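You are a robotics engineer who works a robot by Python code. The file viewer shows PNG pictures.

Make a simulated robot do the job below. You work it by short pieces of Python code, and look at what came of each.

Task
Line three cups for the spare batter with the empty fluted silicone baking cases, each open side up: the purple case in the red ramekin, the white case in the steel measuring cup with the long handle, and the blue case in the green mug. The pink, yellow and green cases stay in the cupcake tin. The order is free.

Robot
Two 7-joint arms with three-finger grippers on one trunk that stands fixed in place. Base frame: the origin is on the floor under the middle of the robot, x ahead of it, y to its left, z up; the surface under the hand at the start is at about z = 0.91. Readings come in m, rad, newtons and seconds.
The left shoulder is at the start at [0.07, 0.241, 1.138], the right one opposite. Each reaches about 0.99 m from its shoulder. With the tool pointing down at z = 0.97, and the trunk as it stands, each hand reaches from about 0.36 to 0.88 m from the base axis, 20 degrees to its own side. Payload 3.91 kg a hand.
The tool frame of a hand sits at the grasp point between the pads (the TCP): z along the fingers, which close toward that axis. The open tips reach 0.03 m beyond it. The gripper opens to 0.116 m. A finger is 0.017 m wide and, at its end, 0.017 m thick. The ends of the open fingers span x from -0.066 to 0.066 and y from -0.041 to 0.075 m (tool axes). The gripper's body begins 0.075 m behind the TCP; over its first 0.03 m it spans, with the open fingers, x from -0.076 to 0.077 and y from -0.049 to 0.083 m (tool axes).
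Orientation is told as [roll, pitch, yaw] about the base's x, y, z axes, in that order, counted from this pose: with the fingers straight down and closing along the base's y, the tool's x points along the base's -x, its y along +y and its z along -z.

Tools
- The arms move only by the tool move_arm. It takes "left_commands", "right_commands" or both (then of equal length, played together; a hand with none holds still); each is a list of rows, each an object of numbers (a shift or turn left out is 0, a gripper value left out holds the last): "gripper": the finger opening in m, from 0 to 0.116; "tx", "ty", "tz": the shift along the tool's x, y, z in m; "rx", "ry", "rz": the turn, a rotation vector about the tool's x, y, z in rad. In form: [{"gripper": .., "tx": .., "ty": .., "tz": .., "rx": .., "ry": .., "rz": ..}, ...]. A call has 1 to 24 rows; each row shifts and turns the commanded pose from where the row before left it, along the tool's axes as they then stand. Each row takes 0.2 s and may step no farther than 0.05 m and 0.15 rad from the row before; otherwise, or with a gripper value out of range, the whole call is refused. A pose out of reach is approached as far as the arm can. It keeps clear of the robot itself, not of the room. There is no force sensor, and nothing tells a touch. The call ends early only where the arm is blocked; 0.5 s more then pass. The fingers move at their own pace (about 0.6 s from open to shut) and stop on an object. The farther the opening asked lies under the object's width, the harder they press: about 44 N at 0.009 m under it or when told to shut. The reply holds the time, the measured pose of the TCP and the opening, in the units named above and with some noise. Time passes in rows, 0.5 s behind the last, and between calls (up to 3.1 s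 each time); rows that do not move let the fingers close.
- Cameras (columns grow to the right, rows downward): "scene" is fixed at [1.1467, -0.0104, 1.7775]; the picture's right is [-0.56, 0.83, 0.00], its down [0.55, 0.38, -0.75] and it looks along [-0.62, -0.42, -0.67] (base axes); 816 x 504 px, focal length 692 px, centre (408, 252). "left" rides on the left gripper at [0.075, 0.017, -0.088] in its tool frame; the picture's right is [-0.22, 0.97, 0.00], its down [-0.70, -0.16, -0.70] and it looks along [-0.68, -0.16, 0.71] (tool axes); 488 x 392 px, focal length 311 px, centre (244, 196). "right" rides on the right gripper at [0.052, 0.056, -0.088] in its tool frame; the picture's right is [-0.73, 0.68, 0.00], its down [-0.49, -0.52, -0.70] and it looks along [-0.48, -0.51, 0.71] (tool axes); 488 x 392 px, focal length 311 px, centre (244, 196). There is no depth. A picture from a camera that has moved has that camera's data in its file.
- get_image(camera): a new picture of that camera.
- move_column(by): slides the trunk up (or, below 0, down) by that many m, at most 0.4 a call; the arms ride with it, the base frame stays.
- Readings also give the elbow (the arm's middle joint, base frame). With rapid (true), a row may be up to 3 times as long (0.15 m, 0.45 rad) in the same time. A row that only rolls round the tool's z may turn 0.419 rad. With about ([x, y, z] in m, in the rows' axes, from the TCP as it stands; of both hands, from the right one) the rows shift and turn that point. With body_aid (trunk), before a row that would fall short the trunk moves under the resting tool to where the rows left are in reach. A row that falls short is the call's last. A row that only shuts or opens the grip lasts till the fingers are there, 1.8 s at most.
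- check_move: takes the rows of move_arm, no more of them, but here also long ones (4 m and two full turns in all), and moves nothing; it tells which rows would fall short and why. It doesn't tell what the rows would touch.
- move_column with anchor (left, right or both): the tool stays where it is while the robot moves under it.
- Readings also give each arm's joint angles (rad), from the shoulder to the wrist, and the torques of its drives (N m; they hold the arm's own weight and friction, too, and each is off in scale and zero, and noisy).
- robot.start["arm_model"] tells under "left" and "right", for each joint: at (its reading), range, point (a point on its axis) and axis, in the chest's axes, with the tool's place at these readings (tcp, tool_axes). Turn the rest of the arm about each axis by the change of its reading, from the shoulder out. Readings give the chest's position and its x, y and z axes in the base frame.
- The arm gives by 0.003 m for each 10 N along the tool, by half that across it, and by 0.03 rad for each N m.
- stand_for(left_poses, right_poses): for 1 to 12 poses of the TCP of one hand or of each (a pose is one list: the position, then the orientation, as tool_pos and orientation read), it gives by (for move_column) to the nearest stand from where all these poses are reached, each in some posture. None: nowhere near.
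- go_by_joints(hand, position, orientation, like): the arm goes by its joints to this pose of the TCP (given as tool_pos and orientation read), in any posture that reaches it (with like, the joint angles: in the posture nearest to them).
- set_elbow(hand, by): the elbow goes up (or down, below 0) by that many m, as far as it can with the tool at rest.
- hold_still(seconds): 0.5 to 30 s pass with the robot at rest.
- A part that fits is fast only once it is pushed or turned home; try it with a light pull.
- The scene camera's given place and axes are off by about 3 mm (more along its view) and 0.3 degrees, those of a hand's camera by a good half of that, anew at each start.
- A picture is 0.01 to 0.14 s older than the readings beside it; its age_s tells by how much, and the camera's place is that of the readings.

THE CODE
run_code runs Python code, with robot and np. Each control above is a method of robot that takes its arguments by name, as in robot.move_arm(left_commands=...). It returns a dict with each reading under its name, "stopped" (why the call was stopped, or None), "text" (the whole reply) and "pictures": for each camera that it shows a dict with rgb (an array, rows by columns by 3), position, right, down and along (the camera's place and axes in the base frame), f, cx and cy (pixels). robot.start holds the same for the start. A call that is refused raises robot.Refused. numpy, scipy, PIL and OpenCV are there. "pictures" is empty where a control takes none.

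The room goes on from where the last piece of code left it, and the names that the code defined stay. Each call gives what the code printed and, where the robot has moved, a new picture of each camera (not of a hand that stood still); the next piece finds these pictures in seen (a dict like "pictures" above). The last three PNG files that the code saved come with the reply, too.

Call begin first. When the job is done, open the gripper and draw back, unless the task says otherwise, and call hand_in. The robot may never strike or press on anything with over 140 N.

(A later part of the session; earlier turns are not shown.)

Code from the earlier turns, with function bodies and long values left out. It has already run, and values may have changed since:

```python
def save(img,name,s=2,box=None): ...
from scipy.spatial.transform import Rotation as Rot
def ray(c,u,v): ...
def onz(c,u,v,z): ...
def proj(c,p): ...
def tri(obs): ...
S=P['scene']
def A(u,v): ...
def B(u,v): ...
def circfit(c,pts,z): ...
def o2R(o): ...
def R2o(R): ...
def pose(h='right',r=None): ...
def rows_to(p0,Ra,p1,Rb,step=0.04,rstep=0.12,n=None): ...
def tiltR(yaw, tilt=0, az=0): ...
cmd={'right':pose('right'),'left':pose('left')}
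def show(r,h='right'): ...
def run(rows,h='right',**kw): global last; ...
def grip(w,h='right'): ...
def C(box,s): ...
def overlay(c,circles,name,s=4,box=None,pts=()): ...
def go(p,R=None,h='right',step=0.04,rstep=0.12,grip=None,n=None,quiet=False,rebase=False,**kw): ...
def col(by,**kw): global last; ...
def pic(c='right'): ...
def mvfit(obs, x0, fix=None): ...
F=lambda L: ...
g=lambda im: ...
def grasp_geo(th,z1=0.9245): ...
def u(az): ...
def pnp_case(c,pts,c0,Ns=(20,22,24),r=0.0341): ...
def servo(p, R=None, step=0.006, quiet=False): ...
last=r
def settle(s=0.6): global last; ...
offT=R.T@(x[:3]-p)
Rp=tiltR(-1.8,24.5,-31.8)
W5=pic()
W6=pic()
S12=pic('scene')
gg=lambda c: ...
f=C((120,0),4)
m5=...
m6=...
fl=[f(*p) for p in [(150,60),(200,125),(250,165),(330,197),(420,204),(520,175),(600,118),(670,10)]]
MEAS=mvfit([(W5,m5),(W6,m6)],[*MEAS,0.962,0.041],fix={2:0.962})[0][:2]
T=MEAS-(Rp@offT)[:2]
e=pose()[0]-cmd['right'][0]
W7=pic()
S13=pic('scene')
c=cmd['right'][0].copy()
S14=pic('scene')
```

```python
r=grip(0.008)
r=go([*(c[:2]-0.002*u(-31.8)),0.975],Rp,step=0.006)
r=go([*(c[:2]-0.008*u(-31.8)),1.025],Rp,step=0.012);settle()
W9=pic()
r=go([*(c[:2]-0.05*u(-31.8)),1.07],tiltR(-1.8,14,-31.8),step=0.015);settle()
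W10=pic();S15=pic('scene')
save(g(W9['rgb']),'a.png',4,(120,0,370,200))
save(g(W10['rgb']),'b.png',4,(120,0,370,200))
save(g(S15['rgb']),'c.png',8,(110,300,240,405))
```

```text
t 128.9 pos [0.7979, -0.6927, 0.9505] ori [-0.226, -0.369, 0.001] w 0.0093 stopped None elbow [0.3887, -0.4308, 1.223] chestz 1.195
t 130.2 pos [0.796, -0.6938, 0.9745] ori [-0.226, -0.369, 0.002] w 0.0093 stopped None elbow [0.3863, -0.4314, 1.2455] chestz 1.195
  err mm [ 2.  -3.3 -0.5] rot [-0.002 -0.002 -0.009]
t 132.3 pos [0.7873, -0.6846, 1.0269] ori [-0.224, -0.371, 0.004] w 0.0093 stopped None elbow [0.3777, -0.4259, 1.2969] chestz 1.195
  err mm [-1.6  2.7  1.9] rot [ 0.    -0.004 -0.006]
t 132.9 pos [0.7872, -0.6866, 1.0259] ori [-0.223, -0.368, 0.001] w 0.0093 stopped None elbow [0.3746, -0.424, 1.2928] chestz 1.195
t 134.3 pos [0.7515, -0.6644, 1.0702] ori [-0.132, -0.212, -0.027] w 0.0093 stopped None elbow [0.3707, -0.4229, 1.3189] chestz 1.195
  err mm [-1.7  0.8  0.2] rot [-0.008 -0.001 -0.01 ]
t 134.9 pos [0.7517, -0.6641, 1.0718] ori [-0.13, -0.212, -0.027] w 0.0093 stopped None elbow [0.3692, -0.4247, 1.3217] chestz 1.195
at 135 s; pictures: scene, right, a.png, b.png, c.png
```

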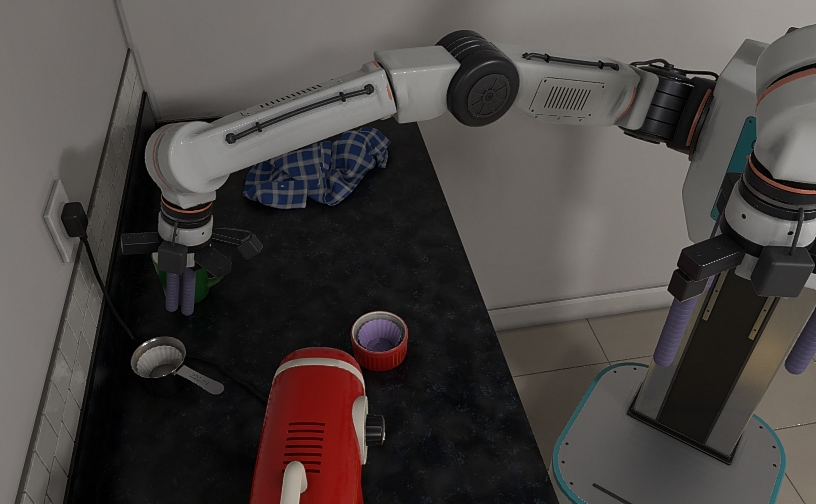

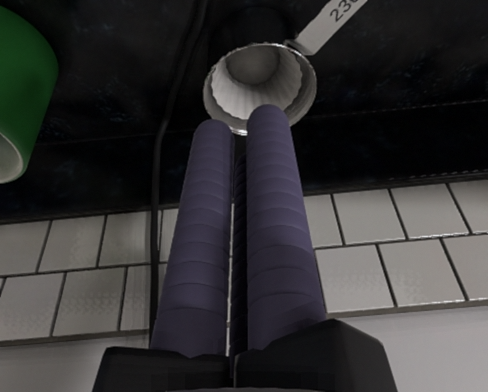

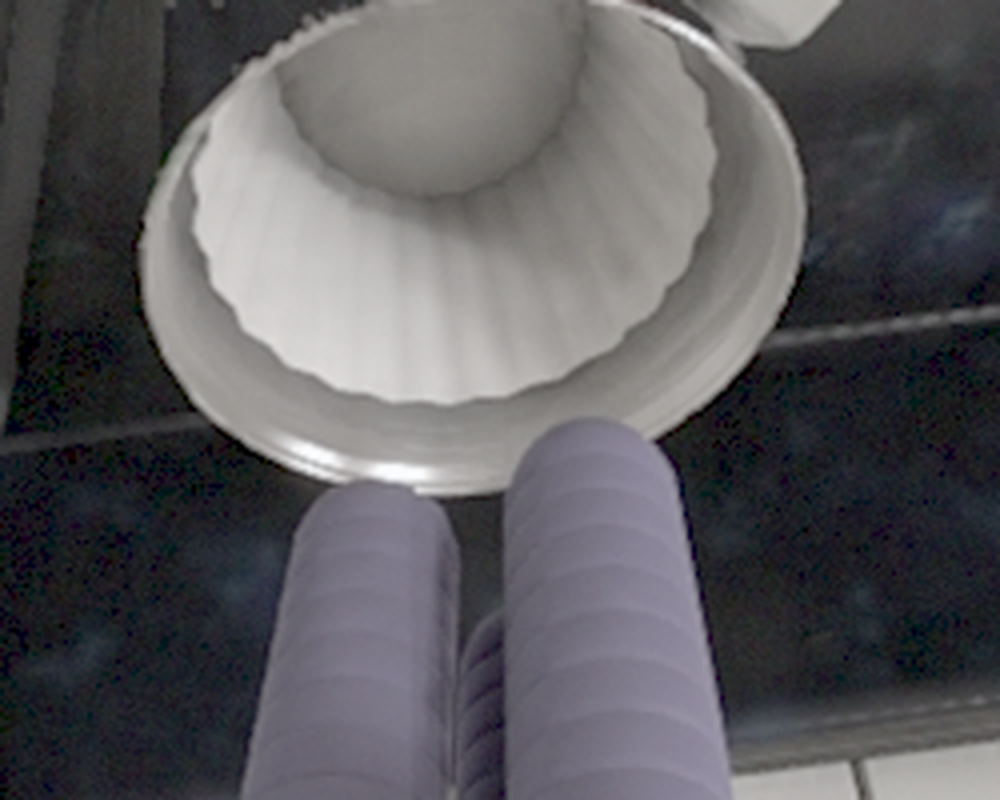

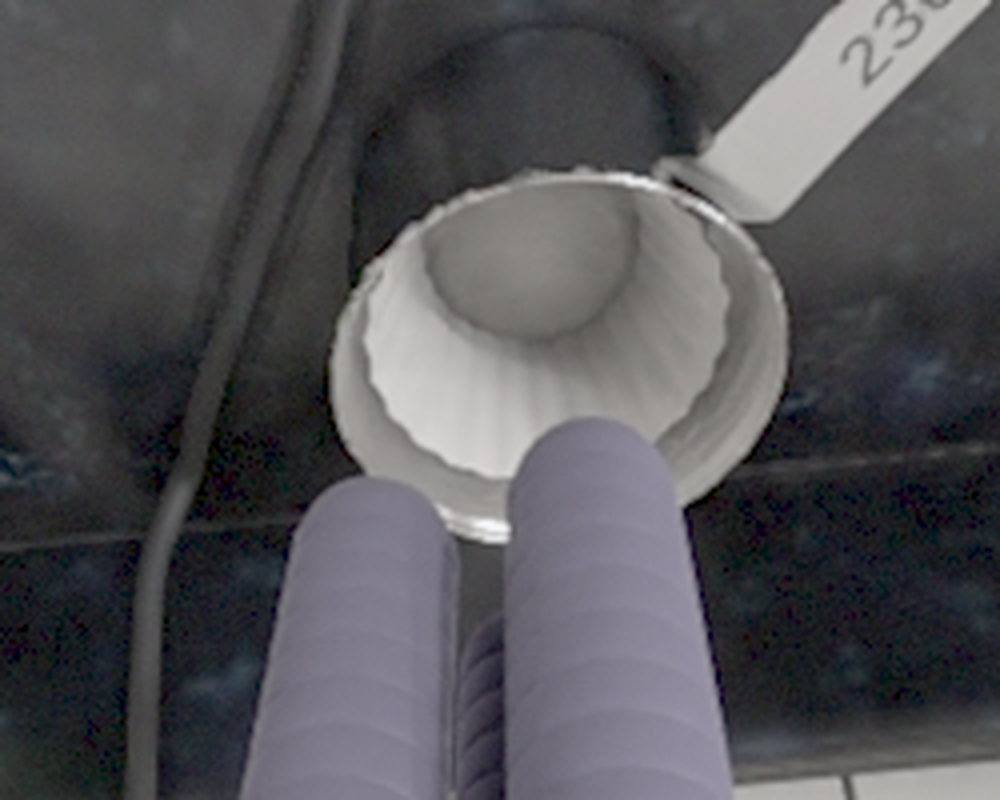

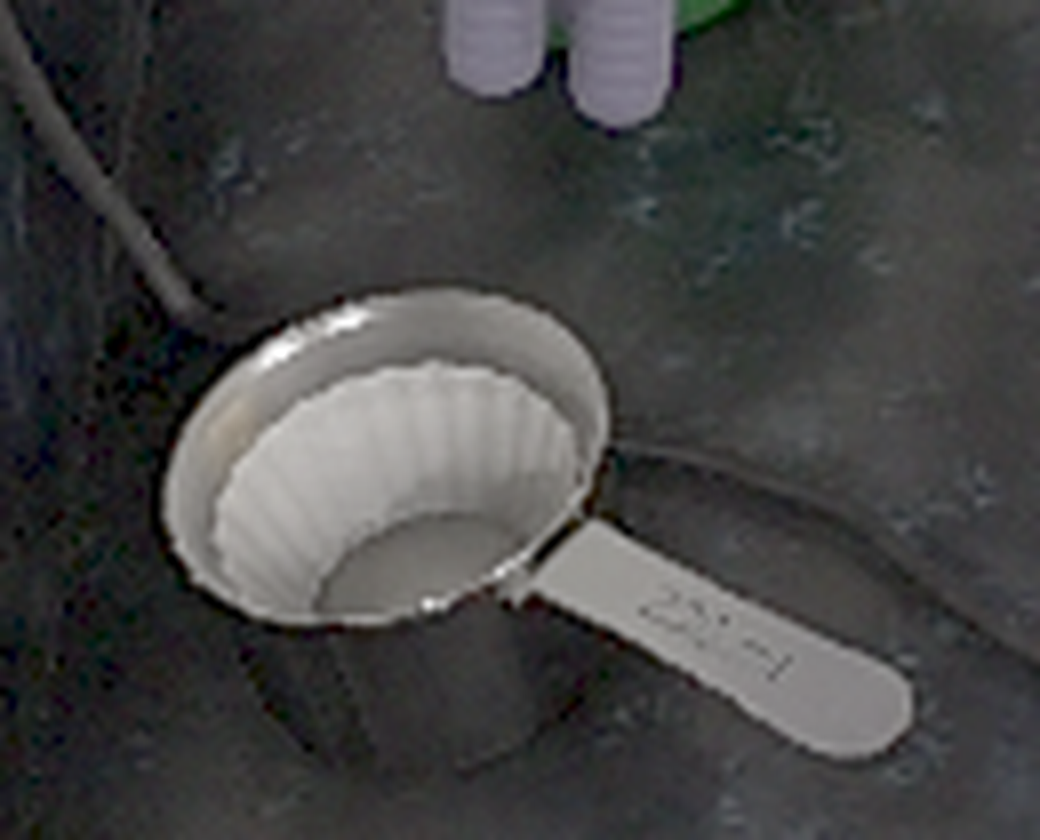

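```python
f=C((120,0),4)
rp=[f(*p) for p in [(191,172),(193,225),(210,283),(240,333),(283,367),(338,390),(392,403),(450,405),(508,398),(565,379),(618,349),(660,312),(690,265),(712,212),(718,152),(708,95),(680,45)]]
e,N,x=pnp_case(W9,rp,np.array([*MEAS,0.946]),Ns=(24,))
n=Rot.from_rotvec([x[3],x[4],0]).as_matrix()[:,2];n*=np.sign(n[2])
print('white rim',np.round(x[:3],4),'tilt',np.degrees(np.arccos(n[2])),e)
r=go([0.68,-0.64,1.11],tiltR(-8,12,-38),step=0.03)
r=go([0.625,-0.785,1.11],tiltR(-14.5,9,-44.5),step=0.03);settle()
F1=pic()
save(g(F1['rgb']),'a.png',4,(130,0,370,200))
r=go([0.54,-0.66,1.14],tiltR(0),step=0.035)
r=go([0.47,-0.53,1.22],tiltR(0),step=0.035,grip=0.116);settle(1.5)
F2=pic('scene');F3=pic('left')
save(np.hstack([g(S['rgb'])[110:450,100:530],g(F2['rgb'])[110:450,100:530]]),'b.png',2)
save(F3['rgb'],'c.png',5,(250,200,430,330))
```

```text
white rim [ 0.8009 -0.6964  0.9475] tilt 2.5543938339722856 0.608664043115478
t 136.7 pos [0.6777, -0.6395, 1.113] ori [-0.106, -0.181, -0.132] w 0.0093 stopped None elbow [0.3217, -0.3957, 1.4233] chestz 1.1921
  err mm [-2.3  0.5  3. ] rot [-0.     0.    -0.002]
t 139.0 pos [0.622, -0.7838, 1.1128] ori [-0.081, -0.143, -0.251] w 0.0093 stopped None elbow [0.3095, -0.4841, 1.3432] chestz 1.1925
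  err mm [-3.   1.2  2.8] rot [-0.004 -0.006 -0.004]
t 139.6 pos [0.6221, -0.7837, 1.1125] ori [-0.081, -0.141, -0.251] w 0.0093 stopped None elbow [0.3095, -0.4841, 1.3432] chestz 1.1925
t 141.7 pos [0.5395, -0.657, 1.1433] ori [-0.003, -0.005, -0.007] w 0.0093 stopped None elbow [0.2339, -0.4231, 1.4731] chestz 1.1933
  err mm [-0.5  3.   3.3] rot [-0.003 -0.005 -0.007]
t 143.9 pos [0.4676, -0.5258, 1.2223] ori [-0.004, -0.001, -0.007] w 0.1156 stopped None elbow [0.1756, -0.2737, 1.5498] chestz 1.1933
  err mm [-2.4  4.2  2.3] rot [-0.004 -0.001 -0.007]
t 145.4 pos [0.4675, -0.5258, 1.2223] ori [-0.004, -0.001, -0.007] w 0.1156 stopped None elbow [0.1756, -0.2737, 1.5498] chestz 1.1933
at 145 s; pictures: scene, right, a.png, b.png, c.png
```

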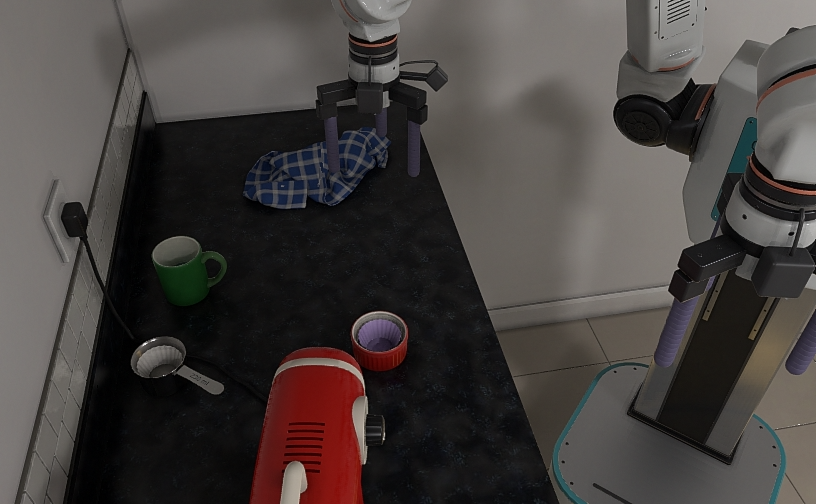

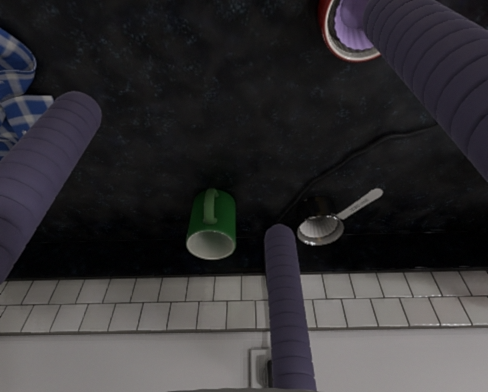

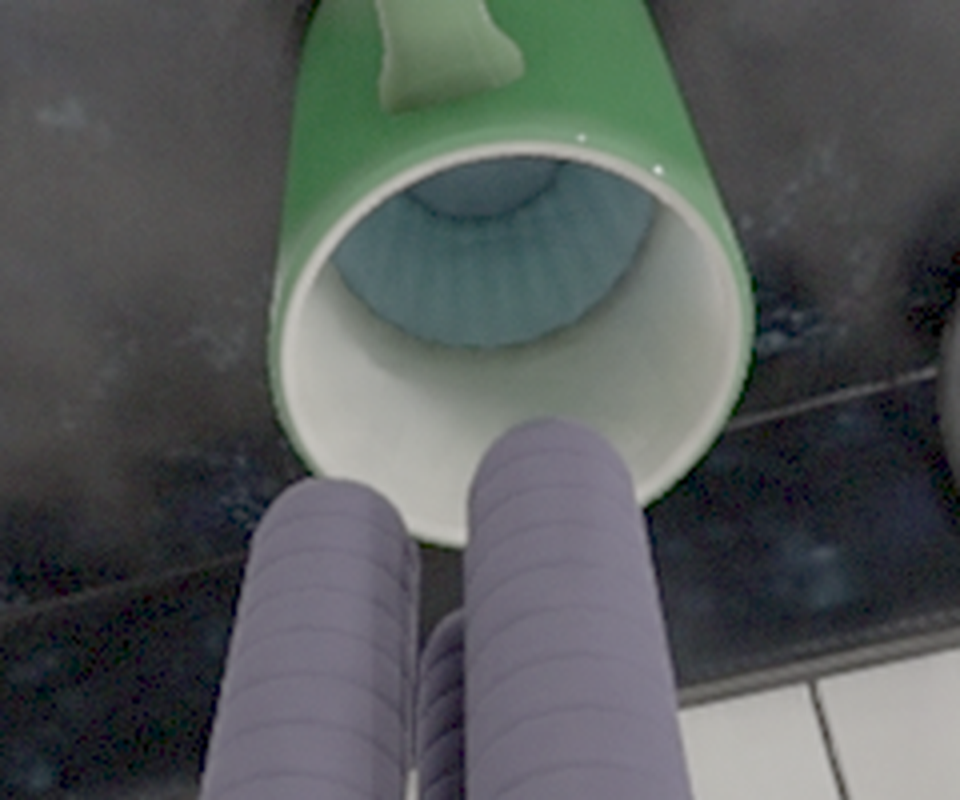

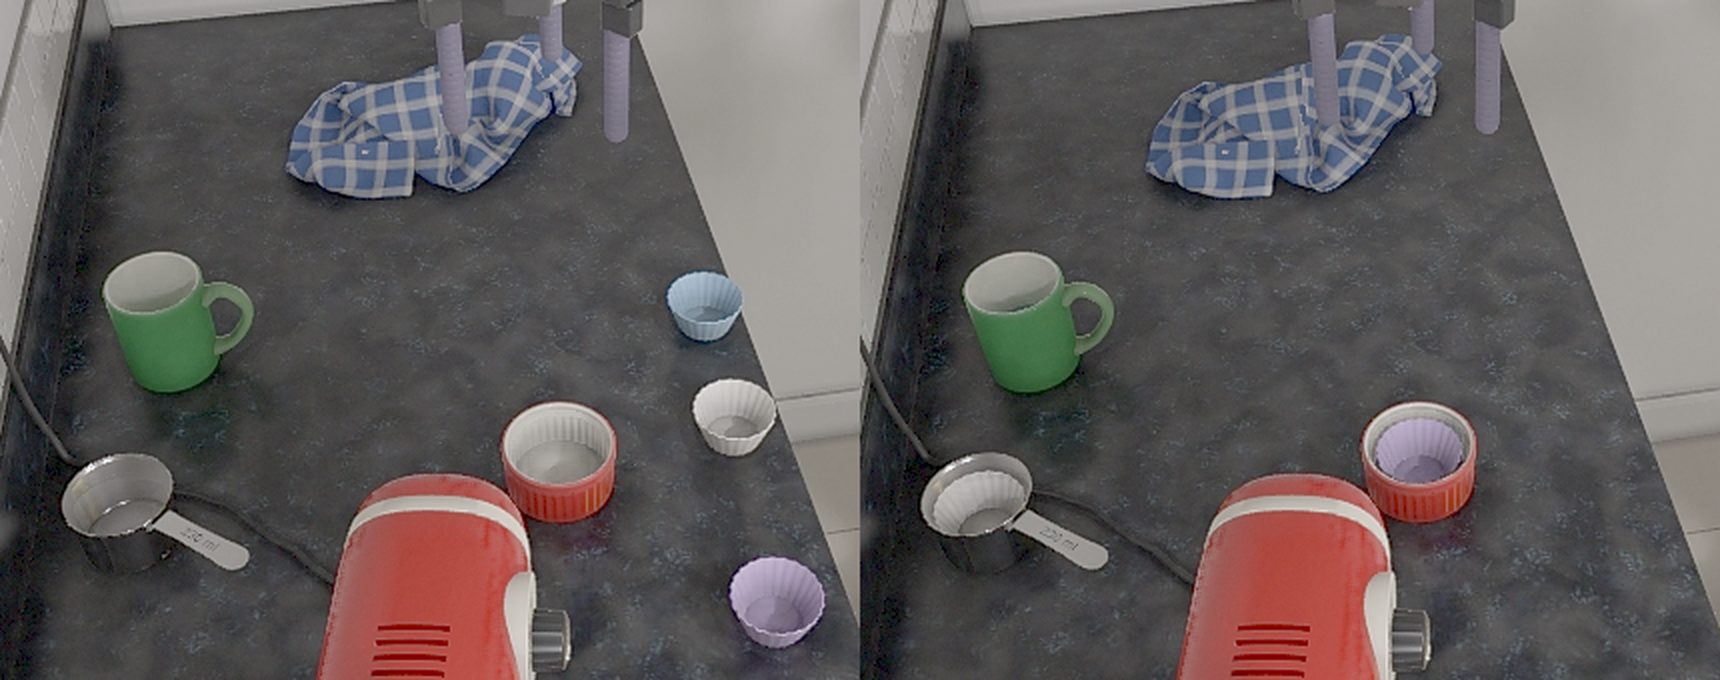

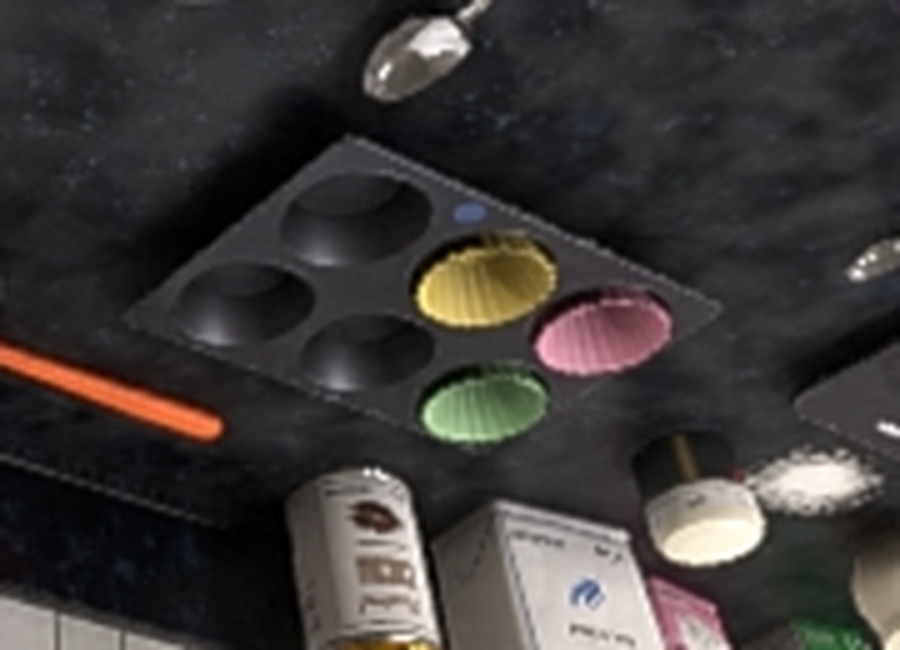

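Request:
hand_in()

```text
Handed in.
```

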